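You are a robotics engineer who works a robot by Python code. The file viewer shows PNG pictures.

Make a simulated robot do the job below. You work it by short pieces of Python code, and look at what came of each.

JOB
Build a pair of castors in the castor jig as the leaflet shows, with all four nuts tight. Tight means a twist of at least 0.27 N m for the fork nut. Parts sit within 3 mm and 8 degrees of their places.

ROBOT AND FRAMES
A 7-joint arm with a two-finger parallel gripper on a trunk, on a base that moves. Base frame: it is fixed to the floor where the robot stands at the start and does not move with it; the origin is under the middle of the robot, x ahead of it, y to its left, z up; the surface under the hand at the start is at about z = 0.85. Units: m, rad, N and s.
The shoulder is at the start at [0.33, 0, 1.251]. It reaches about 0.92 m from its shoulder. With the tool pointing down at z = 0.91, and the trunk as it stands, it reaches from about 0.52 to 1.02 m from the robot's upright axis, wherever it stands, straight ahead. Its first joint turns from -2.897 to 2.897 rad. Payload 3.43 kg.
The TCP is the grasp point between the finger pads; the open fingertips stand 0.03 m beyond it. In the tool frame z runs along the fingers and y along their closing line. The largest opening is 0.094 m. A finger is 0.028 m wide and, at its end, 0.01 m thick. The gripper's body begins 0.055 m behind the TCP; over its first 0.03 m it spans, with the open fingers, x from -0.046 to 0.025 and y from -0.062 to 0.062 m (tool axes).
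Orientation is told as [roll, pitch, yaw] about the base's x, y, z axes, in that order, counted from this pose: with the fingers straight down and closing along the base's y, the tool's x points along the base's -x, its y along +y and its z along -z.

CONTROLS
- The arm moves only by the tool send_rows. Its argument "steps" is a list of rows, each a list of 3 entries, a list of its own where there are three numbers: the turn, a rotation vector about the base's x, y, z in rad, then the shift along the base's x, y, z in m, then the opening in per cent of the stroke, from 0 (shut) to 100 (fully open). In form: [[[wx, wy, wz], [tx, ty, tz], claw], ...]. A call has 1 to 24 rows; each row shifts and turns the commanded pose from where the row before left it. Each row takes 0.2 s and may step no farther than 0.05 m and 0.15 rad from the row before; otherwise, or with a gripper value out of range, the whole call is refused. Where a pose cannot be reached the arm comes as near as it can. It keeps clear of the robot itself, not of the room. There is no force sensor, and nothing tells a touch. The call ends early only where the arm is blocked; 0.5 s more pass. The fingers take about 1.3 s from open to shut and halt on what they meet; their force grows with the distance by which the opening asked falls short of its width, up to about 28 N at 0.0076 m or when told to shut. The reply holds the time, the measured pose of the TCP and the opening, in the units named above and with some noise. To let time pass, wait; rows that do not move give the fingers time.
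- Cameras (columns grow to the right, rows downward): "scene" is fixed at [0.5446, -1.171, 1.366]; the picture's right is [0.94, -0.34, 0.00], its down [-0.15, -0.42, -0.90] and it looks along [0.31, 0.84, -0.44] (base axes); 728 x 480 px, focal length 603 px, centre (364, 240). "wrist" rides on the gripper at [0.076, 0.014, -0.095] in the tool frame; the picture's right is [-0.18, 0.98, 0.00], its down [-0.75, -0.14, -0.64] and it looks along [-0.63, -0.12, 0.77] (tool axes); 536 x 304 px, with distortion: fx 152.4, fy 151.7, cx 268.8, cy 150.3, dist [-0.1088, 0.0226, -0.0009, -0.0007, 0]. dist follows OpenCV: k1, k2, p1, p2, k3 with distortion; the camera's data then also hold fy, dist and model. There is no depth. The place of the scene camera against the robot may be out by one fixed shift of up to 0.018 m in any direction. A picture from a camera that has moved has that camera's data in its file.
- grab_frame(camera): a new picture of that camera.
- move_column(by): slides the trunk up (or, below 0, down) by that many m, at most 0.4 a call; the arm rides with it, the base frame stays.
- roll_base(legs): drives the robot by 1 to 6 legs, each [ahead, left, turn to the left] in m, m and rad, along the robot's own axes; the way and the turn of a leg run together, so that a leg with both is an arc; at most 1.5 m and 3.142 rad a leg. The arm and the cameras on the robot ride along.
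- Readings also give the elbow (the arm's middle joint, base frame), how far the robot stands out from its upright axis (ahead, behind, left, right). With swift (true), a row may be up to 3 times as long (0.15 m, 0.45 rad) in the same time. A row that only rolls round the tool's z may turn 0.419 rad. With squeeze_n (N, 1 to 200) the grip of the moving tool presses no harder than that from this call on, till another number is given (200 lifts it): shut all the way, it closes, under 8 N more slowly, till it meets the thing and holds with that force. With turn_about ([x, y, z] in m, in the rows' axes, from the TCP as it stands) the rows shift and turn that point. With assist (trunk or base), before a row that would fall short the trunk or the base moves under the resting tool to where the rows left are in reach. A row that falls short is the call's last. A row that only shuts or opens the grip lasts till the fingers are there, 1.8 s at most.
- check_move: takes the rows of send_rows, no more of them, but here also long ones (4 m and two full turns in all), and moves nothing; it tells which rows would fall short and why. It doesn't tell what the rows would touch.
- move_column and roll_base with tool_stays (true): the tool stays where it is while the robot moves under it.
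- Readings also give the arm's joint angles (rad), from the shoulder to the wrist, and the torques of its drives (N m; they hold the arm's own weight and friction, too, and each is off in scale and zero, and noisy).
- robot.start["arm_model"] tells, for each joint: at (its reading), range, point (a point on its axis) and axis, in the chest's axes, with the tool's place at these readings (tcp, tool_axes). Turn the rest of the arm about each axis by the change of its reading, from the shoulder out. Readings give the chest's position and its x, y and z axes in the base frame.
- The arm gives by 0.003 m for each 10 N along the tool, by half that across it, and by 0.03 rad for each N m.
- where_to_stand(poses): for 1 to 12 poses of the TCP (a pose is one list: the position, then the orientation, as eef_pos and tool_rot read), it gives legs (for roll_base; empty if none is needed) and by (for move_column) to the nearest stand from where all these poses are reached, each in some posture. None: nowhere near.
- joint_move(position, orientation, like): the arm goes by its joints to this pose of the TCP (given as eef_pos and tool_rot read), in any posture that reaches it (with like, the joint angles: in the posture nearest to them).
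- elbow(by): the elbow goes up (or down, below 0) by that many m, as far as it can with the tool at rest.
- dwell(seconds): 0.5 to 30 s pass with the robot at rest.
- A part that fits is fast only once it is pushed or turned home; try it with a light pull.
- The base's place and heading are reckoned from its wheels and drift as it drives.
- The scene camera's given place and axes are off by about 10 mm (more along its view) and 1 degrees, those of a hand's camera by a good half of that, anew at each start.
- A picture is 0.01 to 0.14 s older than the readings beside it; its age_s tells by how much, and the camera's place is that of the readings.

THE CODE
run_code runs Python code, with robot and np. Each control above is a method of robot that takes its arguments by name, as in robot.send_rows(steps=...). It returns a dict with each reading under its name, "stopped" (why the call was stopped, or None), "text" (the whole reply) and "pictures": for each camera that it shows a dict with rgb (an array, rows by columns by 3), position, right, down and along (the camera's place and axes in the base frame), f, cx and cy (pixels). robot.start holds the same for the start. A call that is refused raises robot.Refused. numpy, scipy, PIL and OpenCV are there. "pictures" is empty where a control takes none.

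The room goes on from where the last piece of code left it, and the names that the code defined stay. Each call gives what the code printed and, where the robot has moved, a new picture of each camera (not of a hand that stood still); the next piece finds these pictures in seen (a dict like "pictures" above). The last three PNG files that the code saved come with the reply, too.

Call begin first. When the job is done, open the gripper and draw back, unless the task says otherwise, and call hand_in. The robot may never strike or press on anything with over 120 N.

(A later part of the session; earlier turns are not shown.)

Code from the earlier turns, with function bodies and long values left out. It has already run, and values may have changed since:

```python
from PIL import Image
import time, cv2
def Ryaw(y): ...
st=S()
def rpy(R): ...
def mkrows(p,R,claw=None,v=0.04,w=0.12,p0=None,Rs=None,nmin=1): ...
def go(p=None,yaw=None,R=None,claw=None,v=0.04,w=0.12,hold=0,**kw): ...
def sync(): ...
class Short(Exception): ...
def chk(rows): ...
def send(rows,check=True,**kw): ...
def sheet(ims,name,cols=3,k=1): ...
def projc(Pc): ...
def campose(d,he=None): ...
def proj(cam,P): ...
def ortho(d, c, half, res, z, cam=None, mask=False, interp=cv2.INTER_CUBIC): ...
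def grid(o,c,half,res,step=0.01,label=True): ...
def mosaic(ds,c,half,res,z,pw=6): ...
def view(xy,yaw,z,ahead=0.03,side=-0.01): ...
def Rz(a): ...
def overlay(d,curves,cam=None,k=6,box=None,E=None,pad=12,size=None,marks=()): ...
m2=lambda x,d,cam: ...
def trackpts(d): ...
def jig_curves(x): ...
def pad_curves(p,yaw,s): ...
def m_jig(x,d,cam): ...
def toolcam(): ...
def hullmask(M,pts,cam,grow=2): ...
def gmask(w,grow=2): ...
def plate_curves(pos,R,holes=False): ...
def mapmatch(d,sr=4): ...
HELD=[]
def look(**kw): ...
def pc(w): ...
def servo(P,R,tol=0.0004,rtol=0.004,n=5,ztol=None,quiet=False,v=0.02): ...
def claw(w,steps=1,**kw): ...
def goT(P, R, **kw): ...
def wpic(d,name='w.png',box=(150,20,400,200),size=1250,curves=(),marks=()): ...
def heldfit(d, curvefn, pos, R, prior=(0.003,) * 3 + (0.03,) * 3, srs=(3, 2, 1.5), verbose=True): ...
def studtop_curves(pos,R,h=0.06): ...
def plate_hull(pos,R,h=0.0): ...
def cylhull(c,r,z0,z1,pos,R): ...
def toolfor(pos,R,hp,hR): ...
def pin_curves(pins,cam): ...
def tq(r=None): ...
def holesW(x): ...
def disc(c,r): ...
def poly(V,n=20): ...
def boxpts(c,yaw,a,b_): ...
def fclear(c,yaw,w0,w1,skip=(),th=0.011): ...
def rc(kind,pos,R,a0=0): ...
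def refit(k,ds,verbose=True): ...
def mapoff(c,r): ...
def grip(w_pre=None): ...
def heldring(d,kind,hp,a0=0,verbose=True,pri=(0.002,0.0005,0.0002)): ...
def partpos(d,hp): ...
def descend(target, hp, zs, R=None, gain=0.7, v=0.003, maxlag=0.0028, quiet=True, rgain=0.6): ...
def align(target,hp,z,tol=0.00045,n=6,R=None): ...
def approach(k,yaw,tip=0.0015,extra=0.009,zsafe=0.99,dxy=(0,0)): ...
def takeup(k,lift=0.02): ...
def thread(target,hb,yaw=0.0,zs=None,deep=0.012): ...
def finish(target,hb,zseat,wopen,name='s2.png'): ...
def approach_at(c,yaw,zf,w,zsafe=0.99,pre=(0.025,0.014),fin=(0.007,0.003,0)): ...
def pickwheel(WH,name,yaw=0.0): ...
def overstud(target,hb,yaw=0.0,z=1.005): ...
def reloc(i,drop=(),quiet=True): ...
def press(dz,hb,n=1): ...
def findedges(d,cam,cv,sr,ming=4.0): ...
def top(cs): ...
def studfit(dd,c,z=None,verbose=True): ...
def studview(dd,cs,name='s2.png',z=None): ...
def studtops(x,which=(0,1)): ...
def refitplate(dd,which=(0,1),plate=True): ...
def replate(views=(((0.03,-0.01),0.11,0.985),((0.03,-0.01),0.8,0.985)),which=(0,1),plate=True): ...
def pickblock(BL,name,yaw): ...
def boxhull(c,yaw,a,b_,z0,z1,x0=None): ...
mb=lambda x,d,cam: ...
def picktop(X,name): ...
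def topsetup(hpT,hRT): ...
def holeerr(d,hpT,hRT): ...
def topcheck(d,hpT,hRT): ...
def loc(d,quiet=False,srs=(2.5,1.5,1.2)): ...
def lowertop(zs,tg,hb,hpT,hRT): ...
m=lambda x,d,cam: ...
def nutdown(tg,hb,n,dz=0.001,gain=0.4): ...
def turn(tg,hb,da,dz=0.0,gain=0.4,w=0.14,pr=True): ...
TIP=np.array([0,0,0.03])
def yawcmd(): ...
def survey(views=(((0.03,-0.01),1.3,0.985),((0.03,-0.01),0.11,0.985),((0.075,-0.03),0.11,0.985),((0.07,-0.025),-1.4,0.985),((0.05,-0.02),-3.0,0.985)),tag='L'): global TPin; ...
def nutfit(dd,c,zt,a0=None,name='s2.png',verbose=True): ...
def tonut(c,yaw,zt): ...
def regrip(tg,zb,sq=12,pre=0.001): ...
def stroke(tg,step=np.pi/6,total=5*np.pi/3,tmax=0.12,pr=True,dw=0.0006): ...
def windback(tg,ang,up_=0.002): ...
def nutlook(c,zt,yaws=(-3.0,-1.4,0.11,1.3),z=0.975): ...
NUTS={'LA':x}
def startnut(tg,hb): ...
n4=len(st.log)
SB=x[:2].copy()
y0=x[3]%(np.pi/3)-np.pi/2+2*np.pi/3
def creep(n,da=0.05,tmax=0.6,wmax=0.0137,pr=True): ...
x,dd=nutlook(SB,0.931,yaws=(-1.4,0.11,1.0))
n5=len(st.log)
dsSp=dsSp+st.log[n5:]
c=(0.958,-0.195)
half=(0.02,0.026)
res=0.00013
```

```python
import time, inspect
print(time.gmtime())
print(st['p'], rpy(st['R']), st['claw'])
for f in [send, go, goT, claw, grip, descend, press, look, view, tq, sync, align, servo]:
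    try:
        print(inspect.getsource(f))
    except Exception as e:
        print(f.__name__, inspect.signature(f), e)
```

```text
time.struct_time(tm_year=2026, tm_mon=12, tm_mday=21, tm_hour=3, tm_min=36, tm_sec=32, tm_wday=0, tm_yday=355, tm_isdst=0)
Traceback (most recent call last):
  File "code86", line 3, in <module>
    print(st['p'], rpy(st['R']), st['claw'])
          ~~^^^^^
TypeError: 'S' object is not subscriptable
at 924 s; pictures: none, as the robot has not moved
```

```python
print(st.p, rpy(st.R), st.claw)
```

```text
[ 0.9379 -0.1856  0.9585] [ 0.0099 -0.0067 -2.3758] 100.0
up (img, box, k, name=None, interp=2)
camR (p)
ray0 (p, u, v)
onz (p, u, v, z)
Rrpy (r)
Ryaw (y)
orth (M)
toolpose (p)
rpy (R)
mkrows (p, R, claw=None, v=0.04, w=0.12, p0=None, Rs=None, nmin=1)
go (p=None, yaw=None, R=None, claw=None, v=0.04, w=0.12, hold=0, **kw)
show (r=None)
grab (c='wrist')
sync ()
chk (rows)
snap (tag=None, quiet=True)
sheet (ims, name, cols=3, k=1)
projc (Pc)
mount (he=None)
campose (d, he=None)
proj (cam, P)
undist (uv)
back (cam, uv, z)
ortho (d, c, half, res, z, cam=None, mask=False, interp=2)
least_squares (fun, x0, jac='2-point', bounds=(-inf, inf), method='trf', ftol=1e-08, xtol=1e-08, gtol=1e-08, x_scale=None, loss='linear', f_scale=1.0, diff_step=None, tr_solver=None, tr_options=None, jac_sparsity=None, max_nfev=None, verbose=0, args=(), kwargs=None, callback=None, workers=None)
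subpix (m)
tracks (ds, c, half, z, res=0.0008, pw=12, sr=30, thr=0.8, nf=80, maxd=0.36)
BA (ds, T, he0, sp=0.0007, sr_=0.002, spx=0.25, fixhe=False, verbose=True, nfev=40)
fk (q, chest, axes)
grid (o, c, half, res, step=0.01, label=True)
mosaic (ds, c, half, res, z, pw=6)
view (xy, yaw, z, ahead=0.03, side=-0.01)
fuse (d)
gray (d)
patches (d, P, hw, res, cam=None)
visible (d, P, r=0.01, maxd=0.33, cam=None, mincos=0.45)
hpp (a)
matchto (d, P, tmpl, sr=5, thr=0.75, cam=None)
templ (d, P)
seeds (d, z=0.861, n=120, maxd=0.27)
buildtracks (ds, seedlist, sr=6, thr=0.78, minobs=4)
pickseeds (ds, dmin=0.009)
reseed (ds, b, rj, maxerr=0.3)
chan (d, name)
circ (c, r, n=36)
seg (a, b_, n=12, m=0.06)
cat (*L)
Rz (a)
curve (pn, zt, zb, pos, R, ch, mode='sil', w=1.0, name='')
findedges (d, cam, cv, sr, ming=4.0)
movecam (d, cam, v)
tool (d, cam=None)
efit (model, x0, ds, srs=(3, 2, 1.5), prior=None, free=None, spx=0.35, verbose=True, setcam=False, pts=None)
overlay (d, curves, cam=None, k=6, box=None, E=None, pad=12, size=None, marks=())
plate_outline (s, n=14)
m_plate_full (x, d, cam)
Rtilt (yaw, a, b_)
m_stud (x, d, cam)
studmarks (x, hs=(0, 0.03, 0.05, 0.06, 0.07))
m_nest (x, d, cam)
inset (pn, dl)
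padline (dl)
drawxy (o, c, half, res, P, col=(0, 255, 0), r=1)
cyl (c, r, z0, z1, cam, ch, n=6, w=1.0, ax=array([0., 0., 1.]), **kw)
m_pins (x, d, cam)
clear (x, pins)
m_ring (ch_o, ch_i)
near (xy, n=8, z=0.87, ids=None, r=0.012)
hexo (af, a0, n=4)
inner (pn)
ring_curves (kind, pos, R, ro=None, ri=None, h=None, a0=0)
m (x, d, cam)
wheel_curves (pos, R, s)
rect (a, b_, n=10)
block_curves (pos, R, s)
m2 (x, d, cam)
fingerpts (w, zs=(0.03, 0.02, 0.01, 0, -0.01))
showfingers (d, w, box=(170, 90, 370, 210), size=1500)
trackpts (d)
jig_curves (x)
pad_curves (p, yaw, s)
m_jig (x, d, cam)
toolcam ()
hullmask (M, pts, cam, grow=2)
gmask (w, grow=2)
plate_curves (pos, R, holes=False)
mapmatch (d, sr=4)
loc (d, quiet=False, srs=(2.5, 1.5, 1.2))
look (**kw)
pc (w)
servo (P, R, tol=0.0004, rtol=0.004, n=5, ztol=None, quiet=False, v=0.02)
claw (w, steps=1, **kw)
goT (P, R, **kw)
wpic (d, name='w.png', box=(150, 20, 400, 200), size=1250, curves=(), marks=())
heldfit (d, curvefn, pos, R, prior=(0.003, 0.003, 0.003, 0.03, 0.03, 0.03), srs=(3, 2, 1.5), verbose=True)
studtop_curves (pos, R, h=0.06)
plate_hull (pos, R, h=0.0)
cylhull (c, r, z0, z1, pos, R)
toolfor (pos, R, hp, hR)
pin_curves (pins, cam)
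tq (r=None)
holesW (x)
disc (c, r)
poly (V, n=20)
boxpts (c, yaw, a, b_)
fclear (c, yaw, w0, w1, skip=(), th=0.011)
rc (kind, pos, R, a0=0)
refit (k, ds, verbose=True)
mapoff (c, r)
approach (k, yaw, tip=0.0015, extra=0.009, zsafe=0.99, dxy=(0, 0))
grip (w_pre=None)
heldring (d, kind, hp, a0=0, verbose=True, pri=(0.002, 0.0005, 0.0002))
partpos (d, hp)
descend (target, hp, zs, R=None, gain=0.7, v=0.003, maxlag=0.0028, quiet=True, rgain=0.6)
align (target, hp, z, tol=0.00045, n=6, R=None)
replate (views=(((0.03, -0.01), 0.11, 0.985), ((0.03, -0.01), 0.8, 0.985)), which=(0, 1), plate=True)
takeup (k, lift=0.02)
thread (target, hb, yaw=0.0, zs=None, deep=0.012)
finish (target, hb, zseat, wopen, name='s2.png')
approach_at (c, yaw, zf, w, zsafe=0.99, pre=(0.025, 0.014), fin=(0.007, 0.003, 0))
pickwheel (WH, name, yaw=0.0)
overstud (target, hb, yaw=0.0, z=1.005)
reloc (i, drop=(), quiet=True)
press (dz, hb, n=1)
_fe (d, cam, cv, sr, ming=4.0)
top (cs)
studfit (dd, c, z=None, verbose=True)
studview (dd, cs, name='s2.png', z=None)
mb (x, d, cam)
studtops (x, which=(0, 1))
refitplate (dd, which=(0, 1), plate=True)
pickblock (BL, name, yaw)
boxhull (c, yaw, a, b_, z0, z1, x0=None)
picktop (X, name)
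topsetup (hpT, hRT)
holeerr (d, hpT, hRT)
topcheck (d, hpT, hRT)
_loc (d, quiet=False, srs=(2.5, 1.5, 1.2))
lowertop (zs, tg, hb, hpT, hRT)
nutdown (tg, hb, n, dz=0.001, gain=0.4)
turn (tg, hb, da, dz=0.0, gain=0.4, w=0.14, pr=True)
yawcmd ()
regrip (tg, zb, sq=12, pre=0.001)
stroke (tg, step=0.5235987755982988, total=5.235987755982989, tmax=0.12, pr=True, dw=0.0006)
windback (tg, ang, up_=0.002)
survey (views=(((0.03, -0.01), 1.3, 0.985), ((0.03, -0.01), 0.11, 0.985), ((0.075, -0.03), 0.11, 0.985), ((0.07, -0.025), -1.4, 0.985), ((0.05, -0.02), -3.0, 0.985)), tag='L')
nutfit (dd, c, zt, a0=None, name='s2.png', verbose=True)
tonut (c, yaw, zt)
nutlook (c, zt, yaws=(-3.0, -1.4, 0.11, 1.3), z=0.975)
creep (n, da=0.05, tmax=0.6, wmax=0.0137, pr=True)
startnut (tg, hb)
at 924 s; pictures: none, as the robot has not moved
```

```python
print([d['id'] for d in dsSp])
c=(0.965,-0.26); half=(0.05,0.10); res=0.00015
o=mosaic(dsSp,c,half,res,0.875)
o=grid(o,c,half,res); Image.fromarray(o).save('a.png')
sheet([d['pic']['rgb'] for d in dsSp[-6:]],'b.png',cols=3)
Image.fromarray(robot.grab_frame(camera='scene')['pictures']['scene']['rgb']).resize((1456,960),Image.BICUBIC).save('c.png')
```

```text
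[536, 537, 538, 539, 540, 551, 552, 553, 554, 555, 556]
at 924 s; pictures: a.png, b.png, c.png
```

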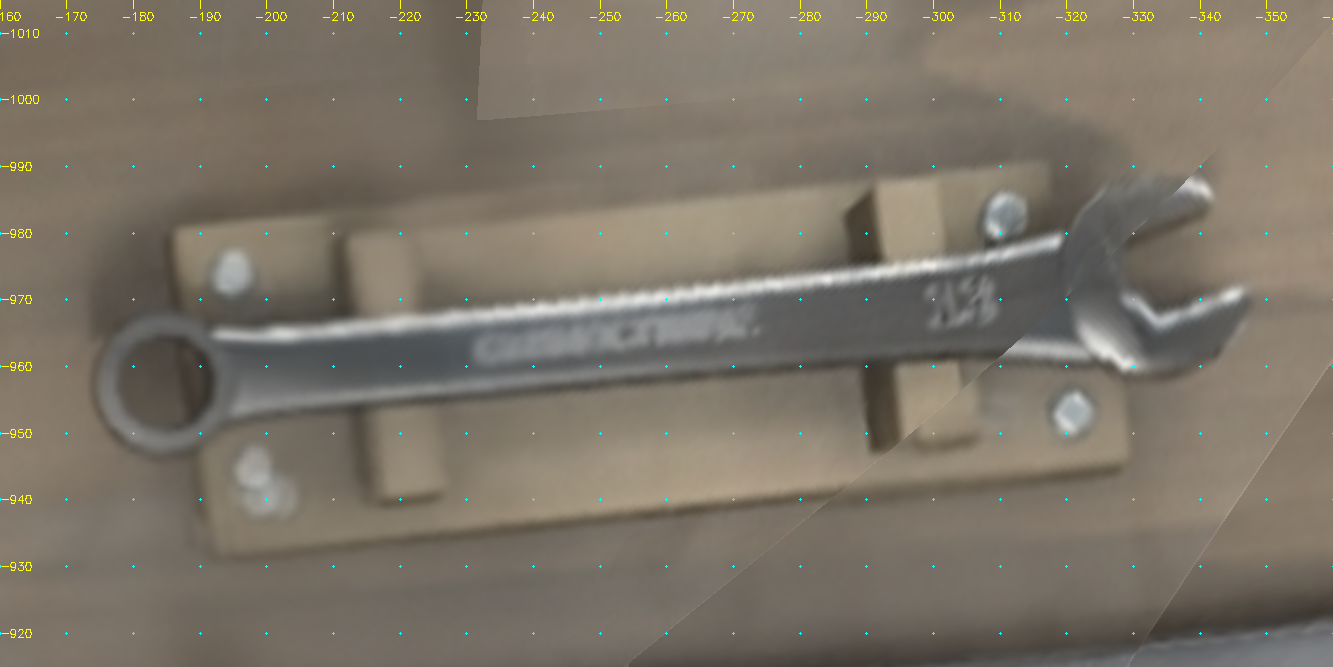

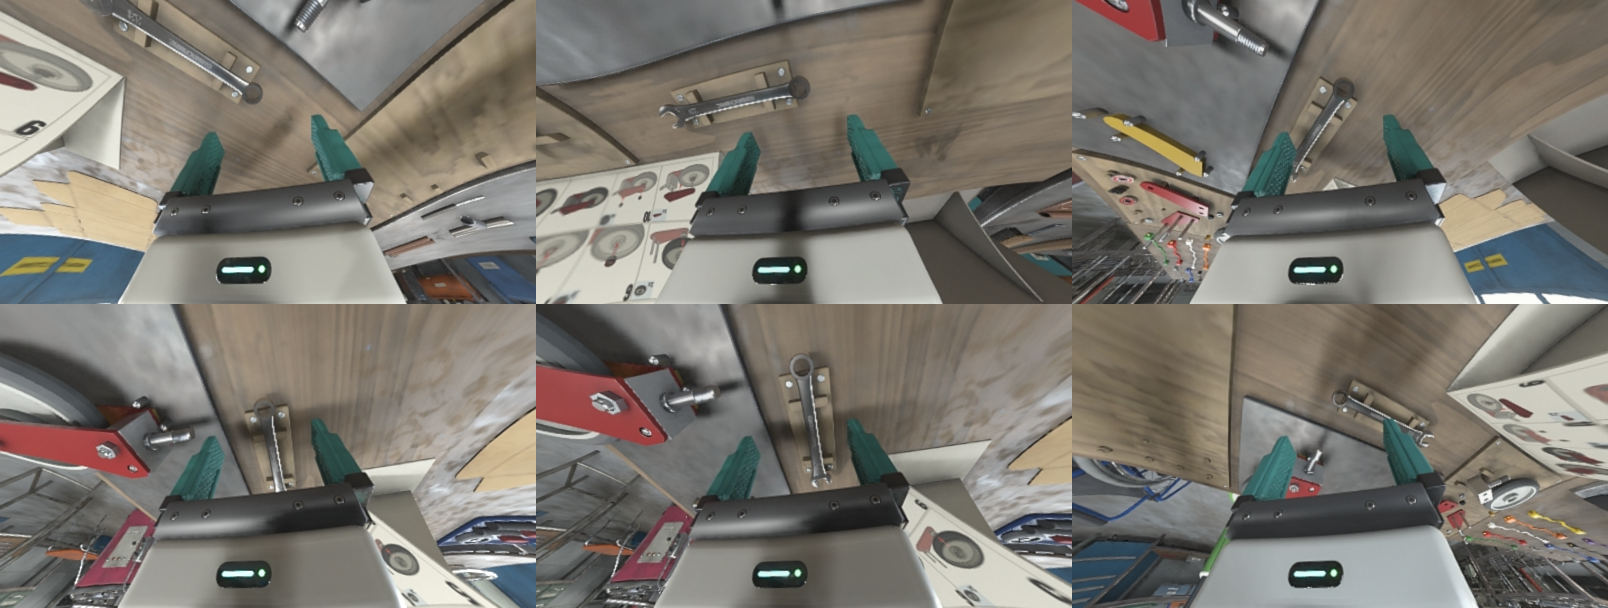

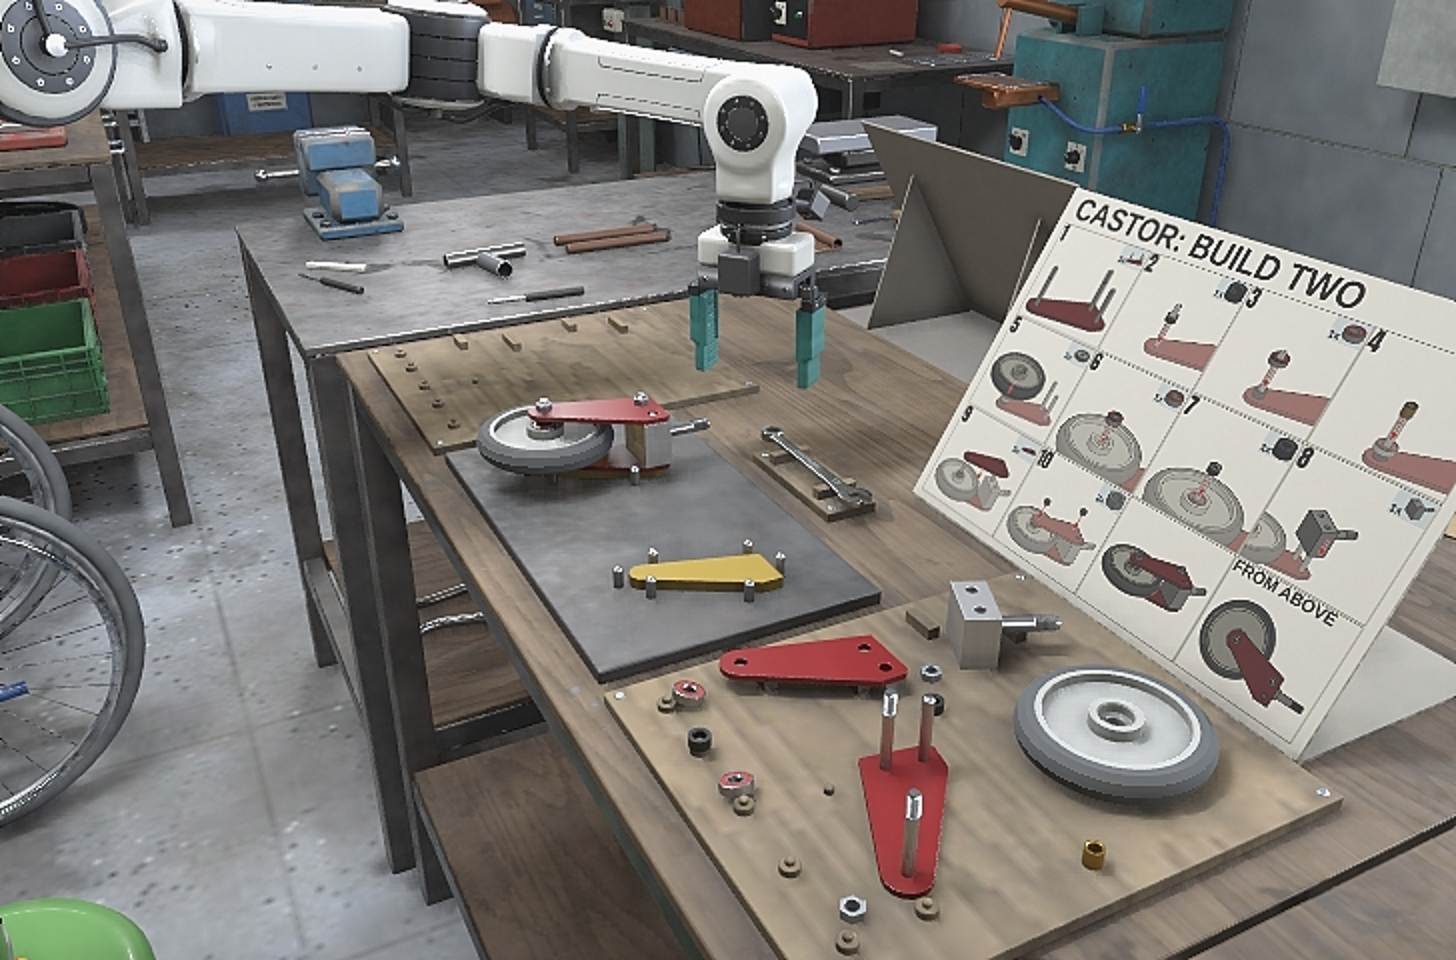

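```python
SPY=-1.46+np.pi
go([0.94,-0.2,0.975],yaw=-0.4); go([0.95,-0.24,0.975],yaw=1.2,claw=pc(0.04),hold=1); d=look()
print(chk(mkrows([0.967,-0.272,0.89],Ryaw(SPY+0.15))))
goT([0.967,-0.272,0.95],Ryaw(SPY),hold=2); d1=look()
goT([0.967,-0.272,0.92],Ryaw(SPY),hold=2,v=0.015); d2=look()
print(d2['read']['joint angles'] if 'joint angles' in d2['read'] else d2['read'].keys())
c=(0.97,-0.31); half=(0.035,0.05); res=0.0001
sheet([grid(ortho(d,c,half,res,0.876),c,half,res) for d in (d1,d2)],'a.png',cols=1)
wpic(d2,box=(130,0,410,210))
```

```text
#557 true [ 949.74 -244.69  987.04] rpy [   5.6   12.6 1169. ] | true-cmd [-0.26 -4.69 12.04] [ -9.6   9.9 -31. ] | true-read [0.72 0.08 0.05] | pts 0 sd [0.26 0.5  0.5 ] w 0.0407
every row is in reach
#558 true [ 967.89 -270.98  950.29] rpy [  -6.6    1.4 1685.2] | true-cmd [ 0.63 -3.67 12.33] [-10.2   3.2 -27.5] | true-read [ 0.95  0.1  -0.18] | pts 0 sd [0.27 0.5  0.49] w 0.0407
#559 true [ 967.38 -274.07  919.56] rpy [  -7.6    1.8 1682. ] | true-cmd [ 1.01 -5.74 11.89] [-11.   -4.6 -27.2] | true-read [-0.16 -0.02 -0.11] | pts 0 sd [0.22 0.5  0.38] w 0.0407
[-0.344, 1.325, 1.527, 1.031, -1.333, -1.477, -2.377]
at 934 s; pictures: scene, wrist, a.png, w.png
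```

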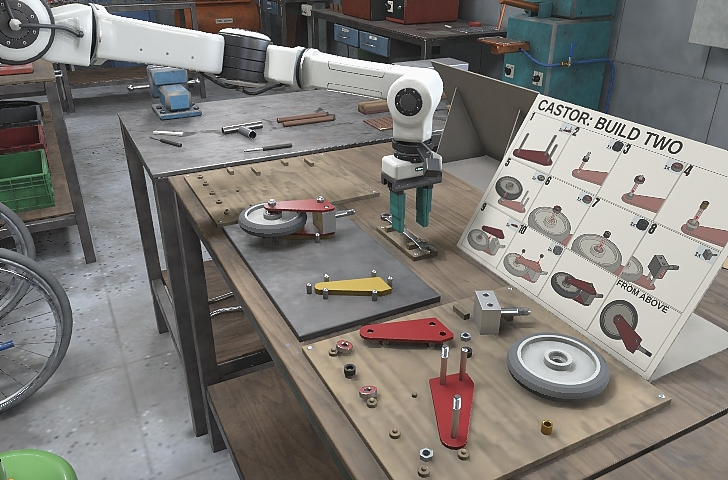

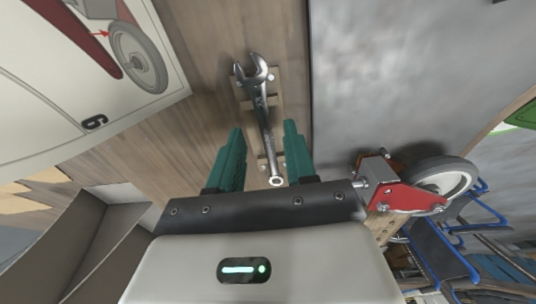

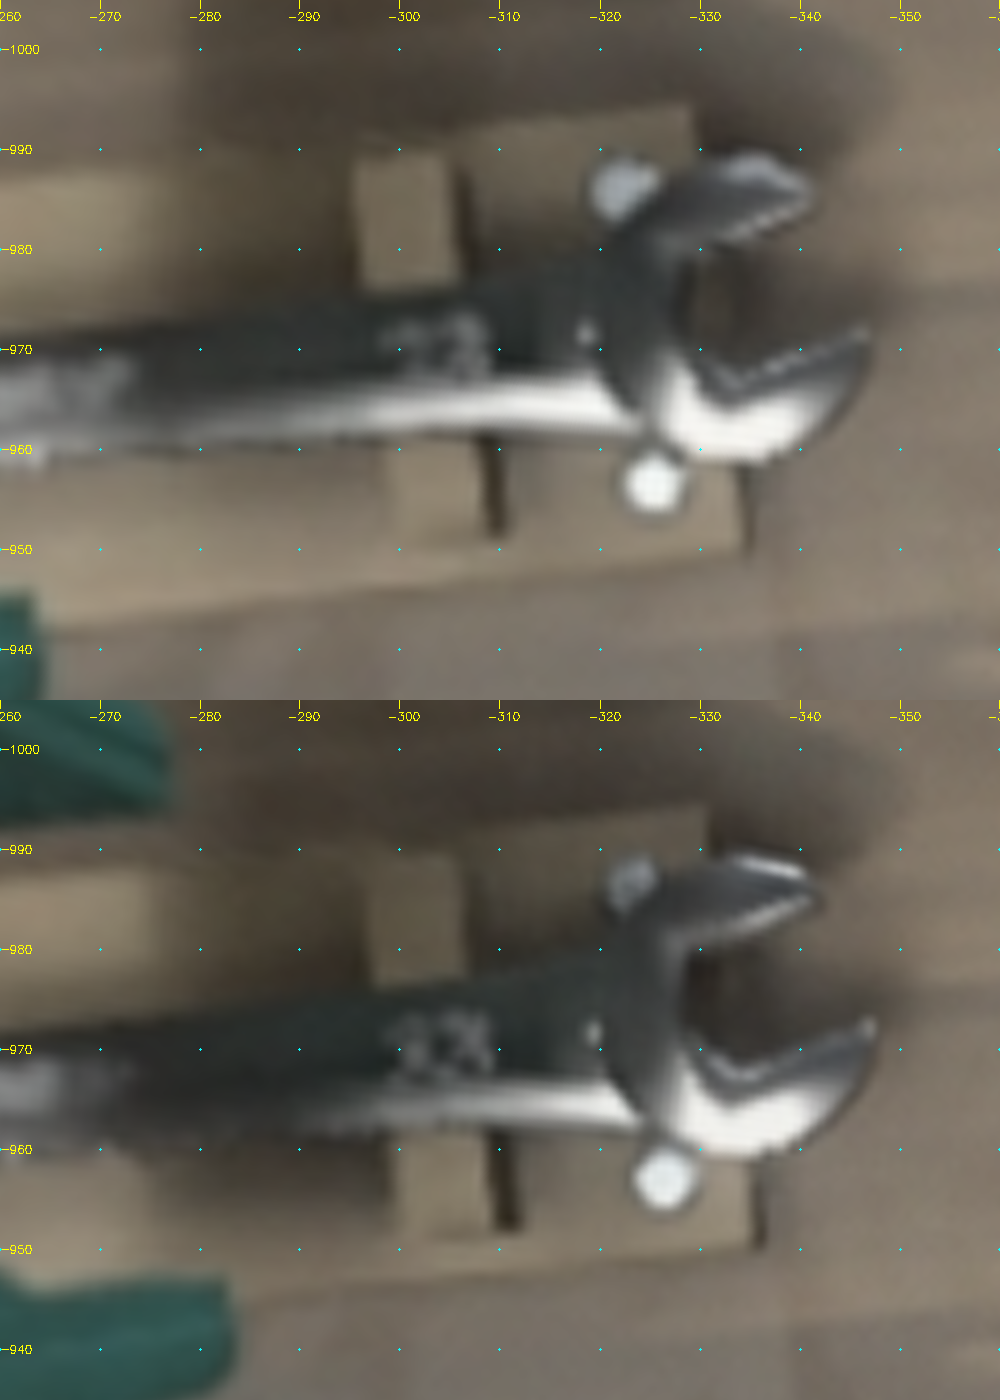

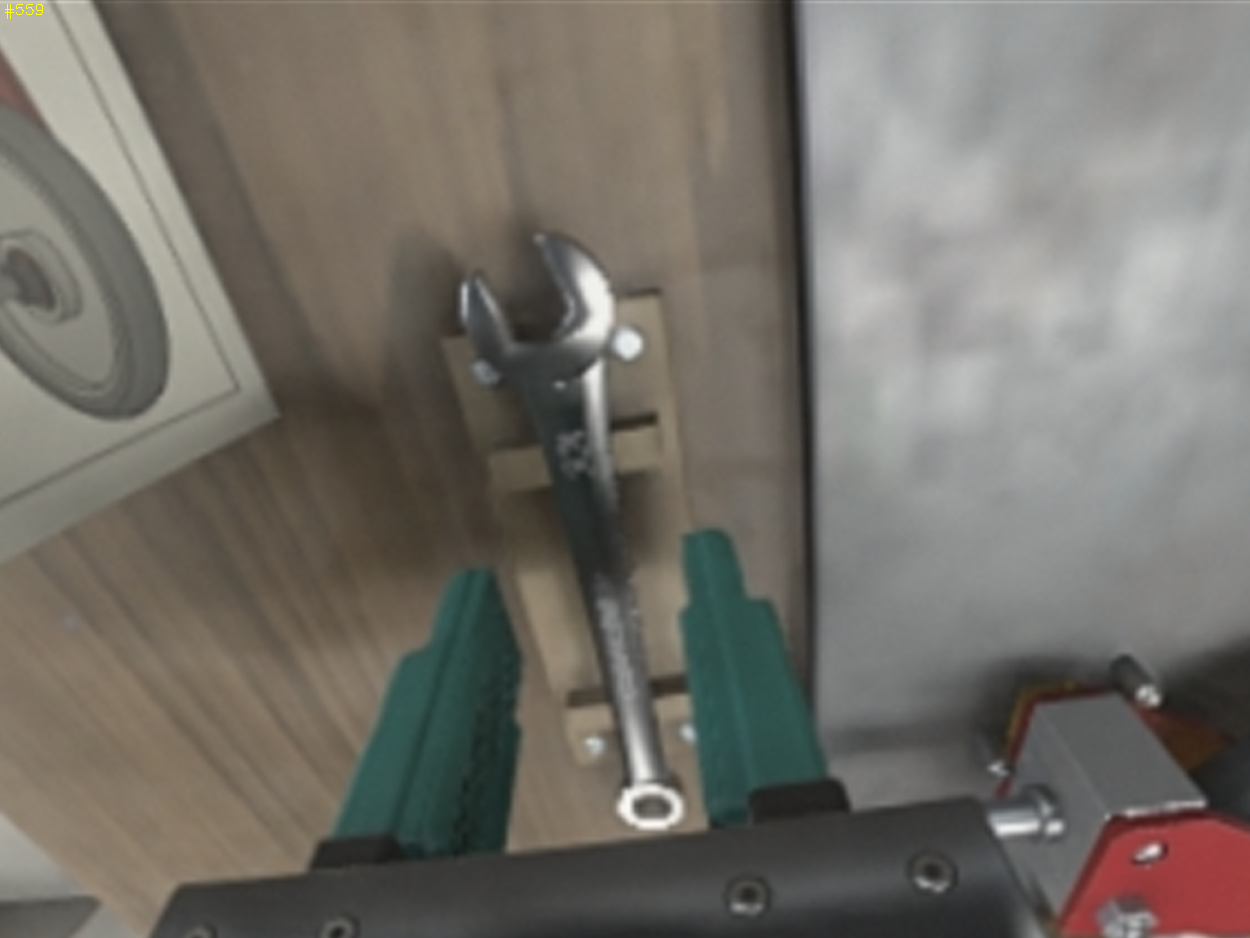

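```python
dsS2=dsSp+[st.log[i] for i in (557,558,559)]
ims=[]
for d in dsS2:
    cam=campose(d); P=np.array([0.973,-0.325,0.874]); u=proj(cam,P); dist=np.linalg.norm(cam[0]-P)
    print(d['id'],u.round(0),round(dist,3),(cam[0]-P).round(3))
    h=0.034*152/dist*1.1
    if 10<u[0]<526 and 5<u[1]<290:
        ims.append(overlay(d,[],box=(u[0]-h,u[1]-h,u[0]+h,u[1]+h),size=380,marks=[np.array(q) for q in [(0.986,-0.3415,0.876),(0.972,-0.3465,0.876),(0.986,-0.3415,0.871),(0.972,-0.3465,0.871)]]))
sheet(ims,'a.png',cols=4)
```

```text
536 [182. 117.] 0.237 [-0.082  0.122  0.186]
537 [221. 112.] 0.206 [-0.077  0.066  0.179]
538 [274. 153.] 0.244 [0.001 0.157 0.186]
539 [278. 178.] 0.288 [-0.003  0.219  0.187]
540 [197.  44.] 0.202 [-0.066  0.036  0.187]
551 [104.  -2.] 0.212 [-0.064  0.12   0.162]
552 [142. 115.] 0.221 [-0.06   0.148  0.153]
553 [218. 172.] 0.235 [-0.048  0.173  0.152]
554 [282. 189.] 0.249 [-0.008  0.2    0.148]
555 [284. 172.] 0.219 [-0.011  0.161  0.147]
556 [349. 133.] 0.267 [0.039 0.177 0.197]
557 [215.  66.] 0.228 [-0.073  0.012  0.215]
558 [256.  69.] 0.181 [-0.016 -0.031  0.178]
559 [253.  80.] 0.152 [-0.017 -0.034  0.147]
at 934 s; pictures: a.png
```

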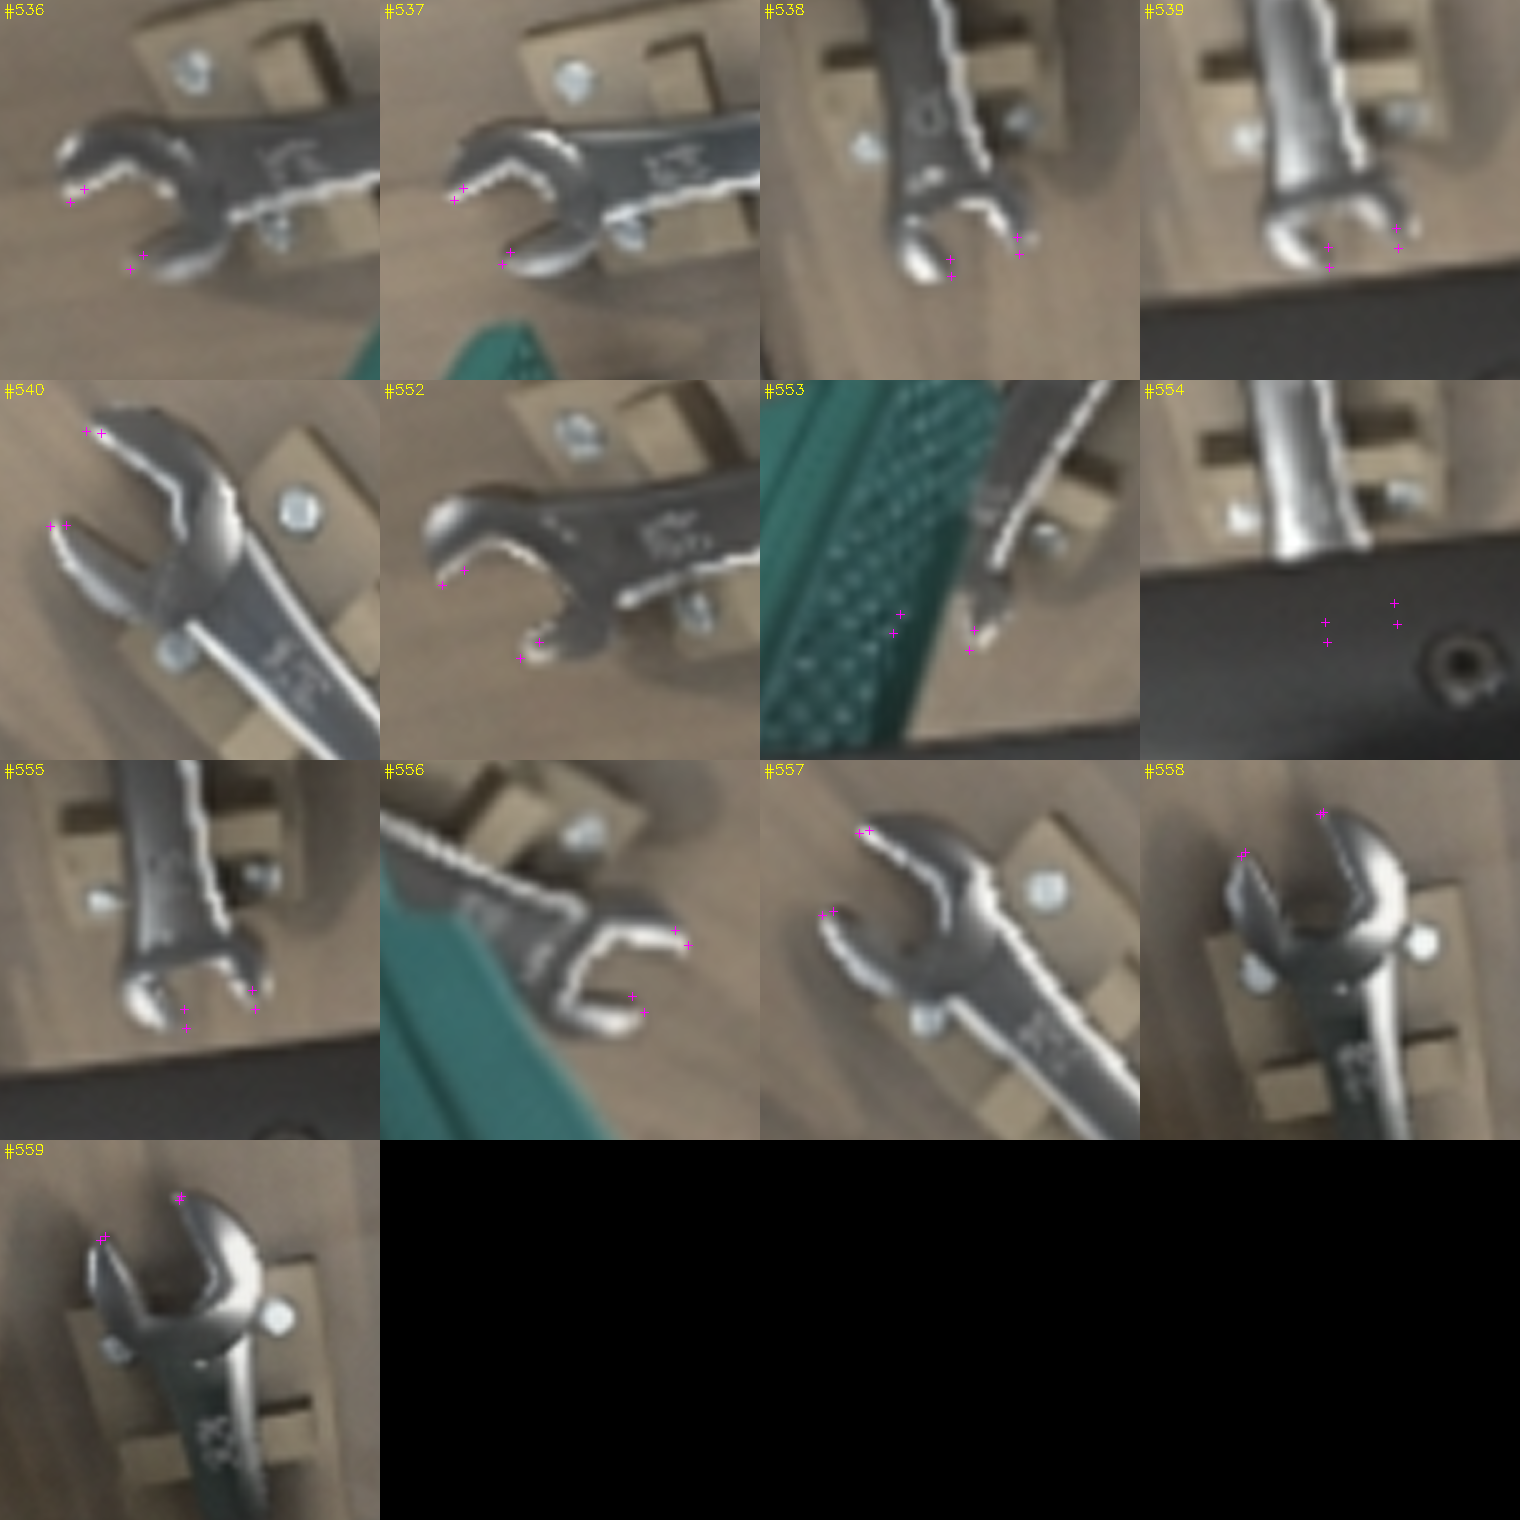

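```python
def spc(y):  # handle centre line
    return np.array([0.9577+(-0.1847-y)*np.tan(np.pi/2-1.463),y])
print(spc(-0.3),spc(-0.26),TIP)
c=spc(-0.291)
claw(0.025); d=look(quiet=True)
d,ok=descend(c,TIP,[0.889,0.881],R=Ryaw(SPY),gain=0.9,v=0.008,rgain=0.9)
d,ok=descend(c,TIP,[0.877,0.874],R=Ryaw(SPY),gain=0.6)
d=press(0.001,TIP,5)
wpic(d,box=(130,0,410,210))
```

```text
[ 0.9702 -0.3   ] [ 0.9658 -0.26  ] [0.   0.   0.03]
  z 888.3 (aim 889.0) err [-0.45  1.29] rpy [   1.   -2. 1681.] tq [20.21 -7.72  2.   -0.68  0.03 -0.01] w 0.0254
  z 879.7 (aim 881.0) err [0.07 0.23] rpy [   2.   -1. 1683.] tq [20.31 -7.62  2.02 -0.67  0.04  0.03] w 0.0254
  z 878.3 (aim 877.0) err [ 0.19 -0.02] rpy [   2.   -2. 1681.] tq [20.36 -7.44  2.   -0.7   0.04  0.04] w 0.0254
  z 872.7 (aim 874.0) err [ 0.27 -0.04] rpy [   1.   -1. 1681.] tq [20.52 -7.56  2.02 -0.68  0.03  0.01] w 0.0254
  press: z 872.71 true-cmd 11.53 tq [20.26 -7.6   1.92 -0.75  0.07  0.05]
  press: z 871.35 true-cmd 11.18 tq [21.   -7.91  1.85 -0.78 -0.09  0.04]
  press: z 871.75 true-cmd 12.58 tq [19.78 -7.45  2.22 -0.77  0.1  -0.01]
  press: z 871.73 true-cmd 13.56 tq [19.04 -7.04  2.22 -0.58  0.31  0.04]
  press: z 871.47 true-cmd 14.30 tq [17.79 -6.14  1.6  -0.63 -0.29  0.05]
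at 941 s; pictures: scene, wrist, w.png
```

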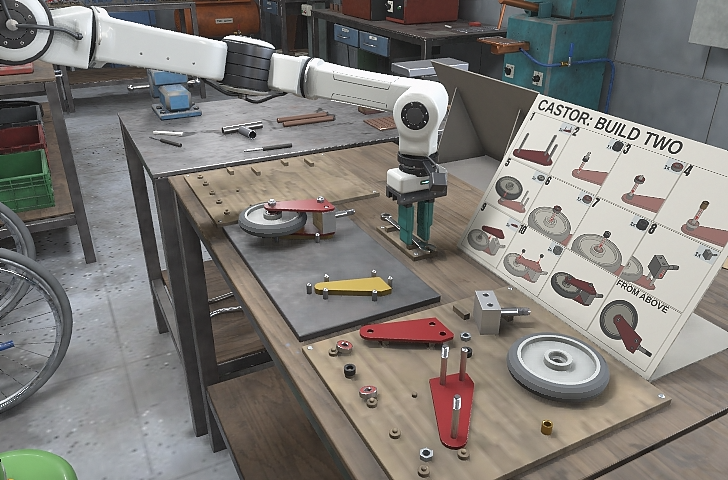

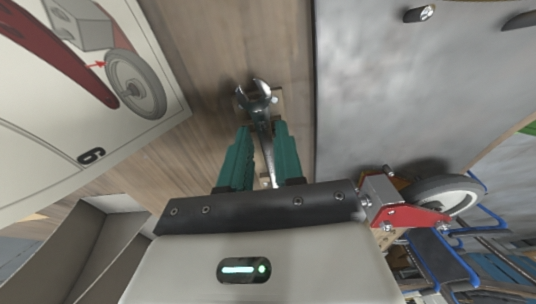

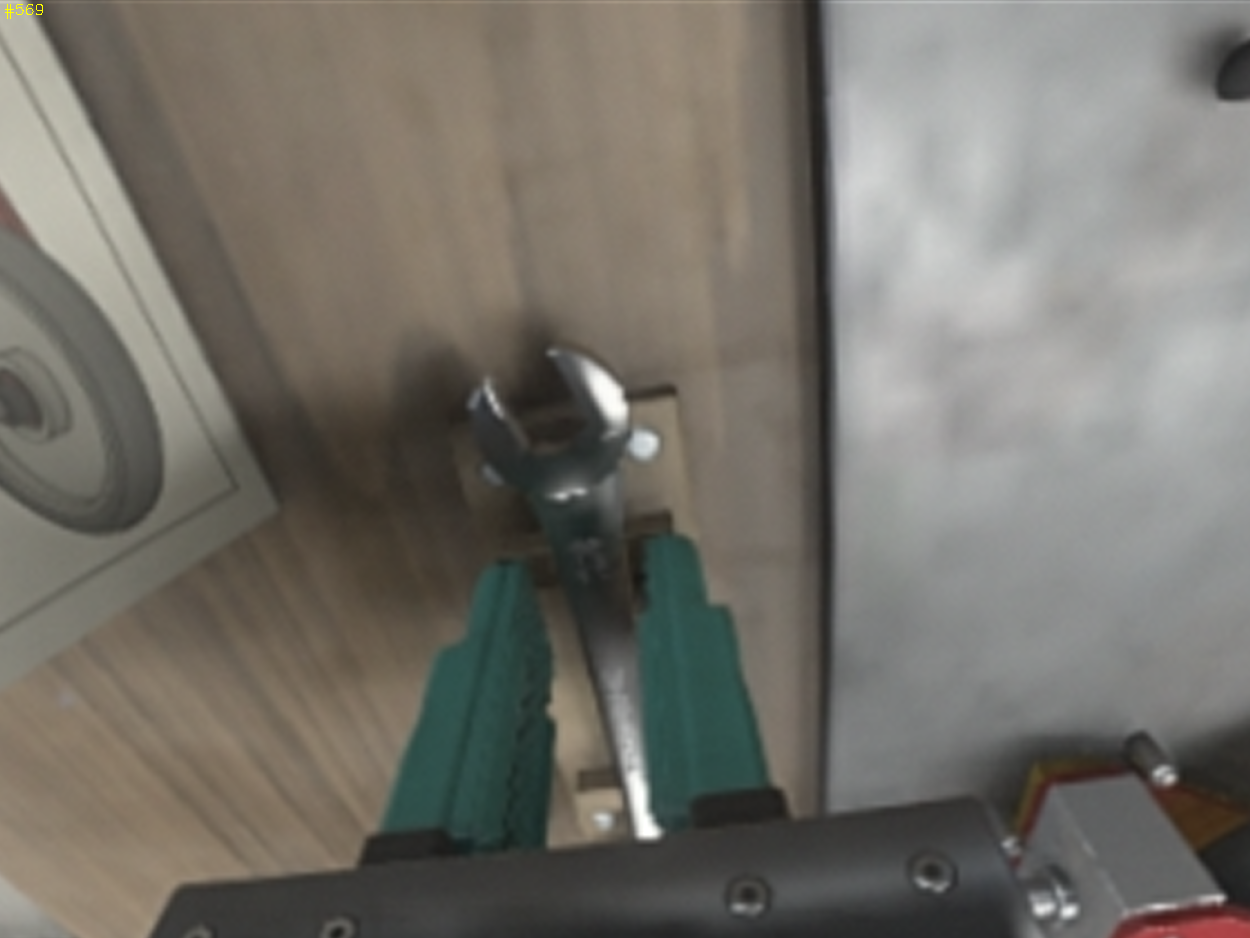

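```python
go(st.p+[0,0,0.009],v=0.004,hold=1); d=look(quiet=True)
cS=spc(-0.264)
d,ok=descend(cS,TIP,[0.877],R=Ryaw(SPY),gain=1.0,v=0.01)
d,ok=descend(cS,TIP,[0.872,0.868,0.8665],R=Ryaw(SPY),gain=0.7)
d,ok=align(cS,TIP,0.8665,R=Ryaw(SPY))
dPre=d
print(ok)
w=grip(0.017); dG=look(); print(w)
sheet([overlay(x,[],box=(200,40,340,180),size=750) for x in (dPre,dG)],'a.png',cols=2)
```

```text
z 875.4 (aim 877.0) err [ 0.13 -1.54] rpy [   1.   -1. 1681.] tq [19.96 -7.7   2.24 -0.74 -0.01  0.03] w 0.0257
  z 871.7 (aim 872.0) err [0.82 0.48] rpy [   2.   -1. 1682.] tq [19.93 -7.85  1.91 -0.72  0.06  0.04] w 0.0257
  z 869.8 (aim 868.0) err [-0.28  0.17] rpy [   2.   -3. 1683.] tq [19.97 -7.77  1.64 -0.69  0.05  0.03] w 0.0257
  z 865.6 (aim 866.5) err [-0.13 -0.42] rpy [   1.   -3. 1682.] tq [20.   -7.77  1.77 -0.67  0.03 -0.03] w 0.0257
True
#575 true [ 965.79 -264.29  895.18] rpy [   1.    -2.8 1681.5] | true-cmd [ 1.18 -5.5  11.26] [ -7.5   4.5 -27.5] | true-read [ 0.8  -0.22 -0.12] | pts 0 sd [0.21 0.32 0.37] w 0.0132
0.0132
at 947 s; pictures: scene, wrist, a.png
```

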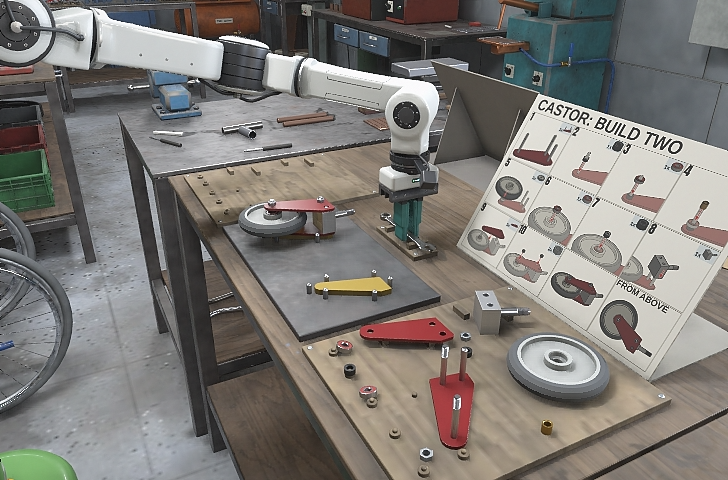

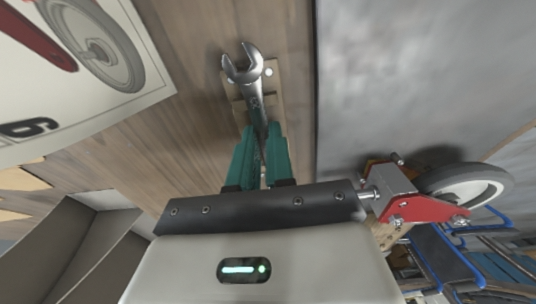

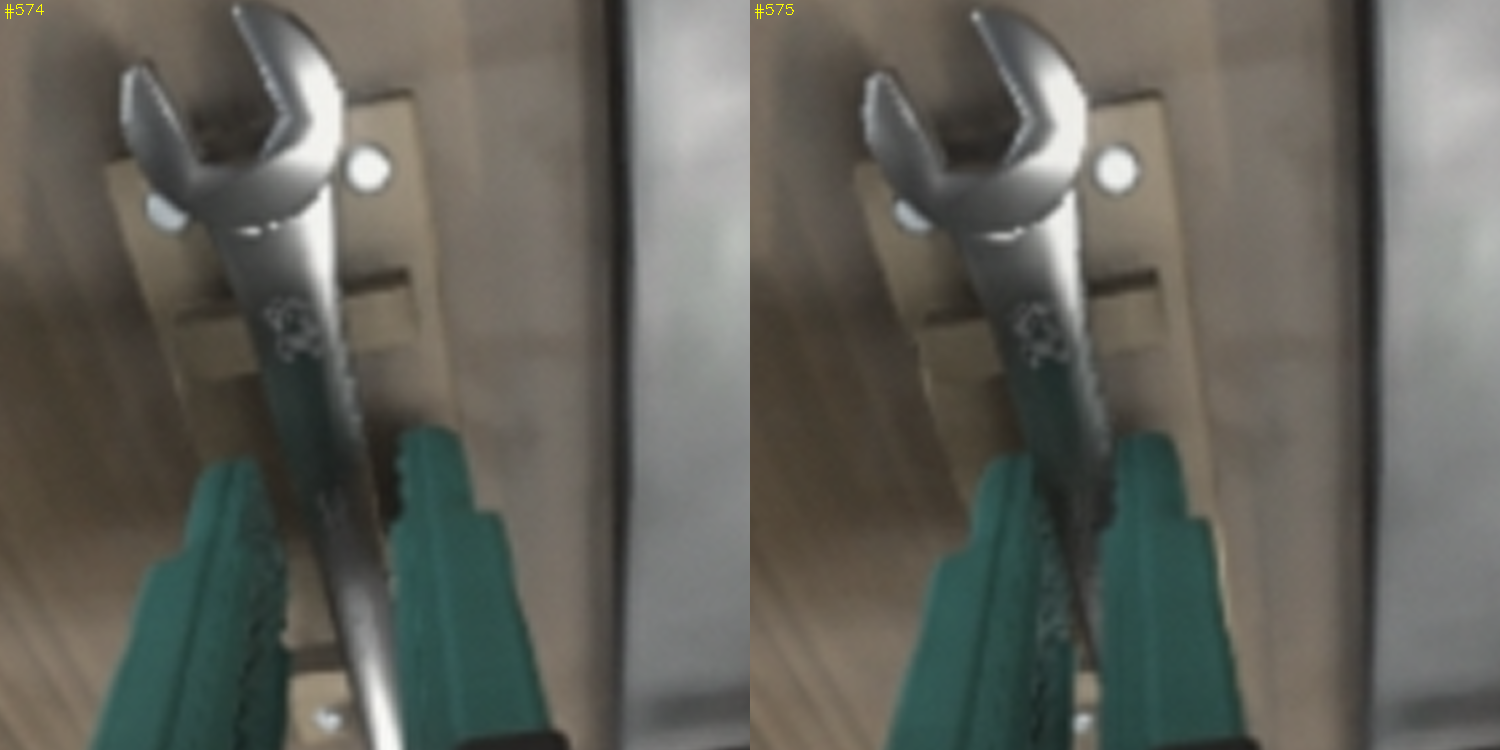

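```python
SPHOME=(dG['P'].copy(),dG['R'].copy())
HELD[:]=[np.array([[x,y,z] for x in (-0.095,0.09) for y in (-0.019,0.019) for z in (0.017,0.026)])]
go(st.p+[0,0,0.006],v=0.003,hold=1); dA=look()
go(st.p+[0,0,0.085],v=0.02,hold=1); dB=look()
def toolortho(d,c,half,res,z):
    # picture up = tool +x, picture right = tool +y (as the hand camera sees it)
    hx,hy=half; nx,ny=int(round(2*hx/res)),int(round(2*hy/res))
    X=c[0]+hx-(np.arange(nx)+.5)*res; Y=c[1]-hy+(np.arange(ny)+.5)*res
    P=np.stack(list(np.meshgrid(X,Y,indexing='ij'))+[np.full((nx,ny),z)],-1); cam=toolcam()
    uv=projc((P-cam[0])@cam[1]).astype(np.float32); o=cv2.remap(d['pic']['rgb'],uv[...,0],uv[...,1],cv2.INTER_CUBIC)
    for x in np.arange(np.ceil((c[0]-hx)/0.005),np.floor((c[0]+hx)/0.005)+1)*0.005:
        r=int(round((c[0]+hx-x)/res-.5)); cv2.putText(o,'%d'%round(x*1e3),(2,r+4),0,0.38,(255,255,0),1)
        for y in np.arange(np.ceil((c[1]-hy)/0.005),np.floor((c[1]+hy)/0.005)+1)*0.005:
            q=int(round((y-c[1]+hy)/res-.5)); cv2.circle(o,(q,r),1,(0,255,255),-1); cv2.putText(o,'%d'%round(y*1e3),(q-8,12),0,0.38,(255,255,0),1)
    return o
def tmark(o,c,half,res,P,col=(0,255,0)):
    for p in P: cv2.circle(o,(int(round(((p[1]-c[1]+half[1])/res-.5)*16)),int(round(((c[0]+half[0]-p[0])/res-.5)*16))),20,col,-1,cv2.LINE_AA,4)
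    return o
goT([0.86,-0.25,0.99],Ryaw(SPY),hold=2); dC=look()
sheet([toolortho(x,(0.07,0),(0.022,0.022),0.00006,0.0205) for x in (dG,dA,dB,dC)],'a.png',cols=2)
```

```text
#576 true [ 964.94 -263.7   901.36] rpy [   1.6   -3.1 1682.2] | true-cmd [ 0.33 -4.9  11.44] [ -7.3   5.1 -26.8] | true-read [ 0.84 -0.04  0.06] | pts 0 sd [0.27 0.32 0.35] w 0.0132
#577 true [ 966.   -264.89  987.22] rpy [   0.9   -3.1 1681.4] | true-cmd [ 1.39 -6.09 12.3 ] [ -7.2   4.4 -27.7] | true-read [ 0.91  0.1  -0.14] | pts 0 sd [0.23 0.5  0.5 ] w 0.0132
#578 true [ 859.33 -248.96  988.9 ] rpy [  -2.     5.3 1680.9] | true-cmd [ 0.72 -5.05 11.2 ] [-12.2   1.7 -28.4] | true-read [ 0.54 -0.03 -0.32] | pts 2 sd [0.3  0.28 0.36] w 0.0132
at 950 s; pictures: scene, wrist, a.png
```

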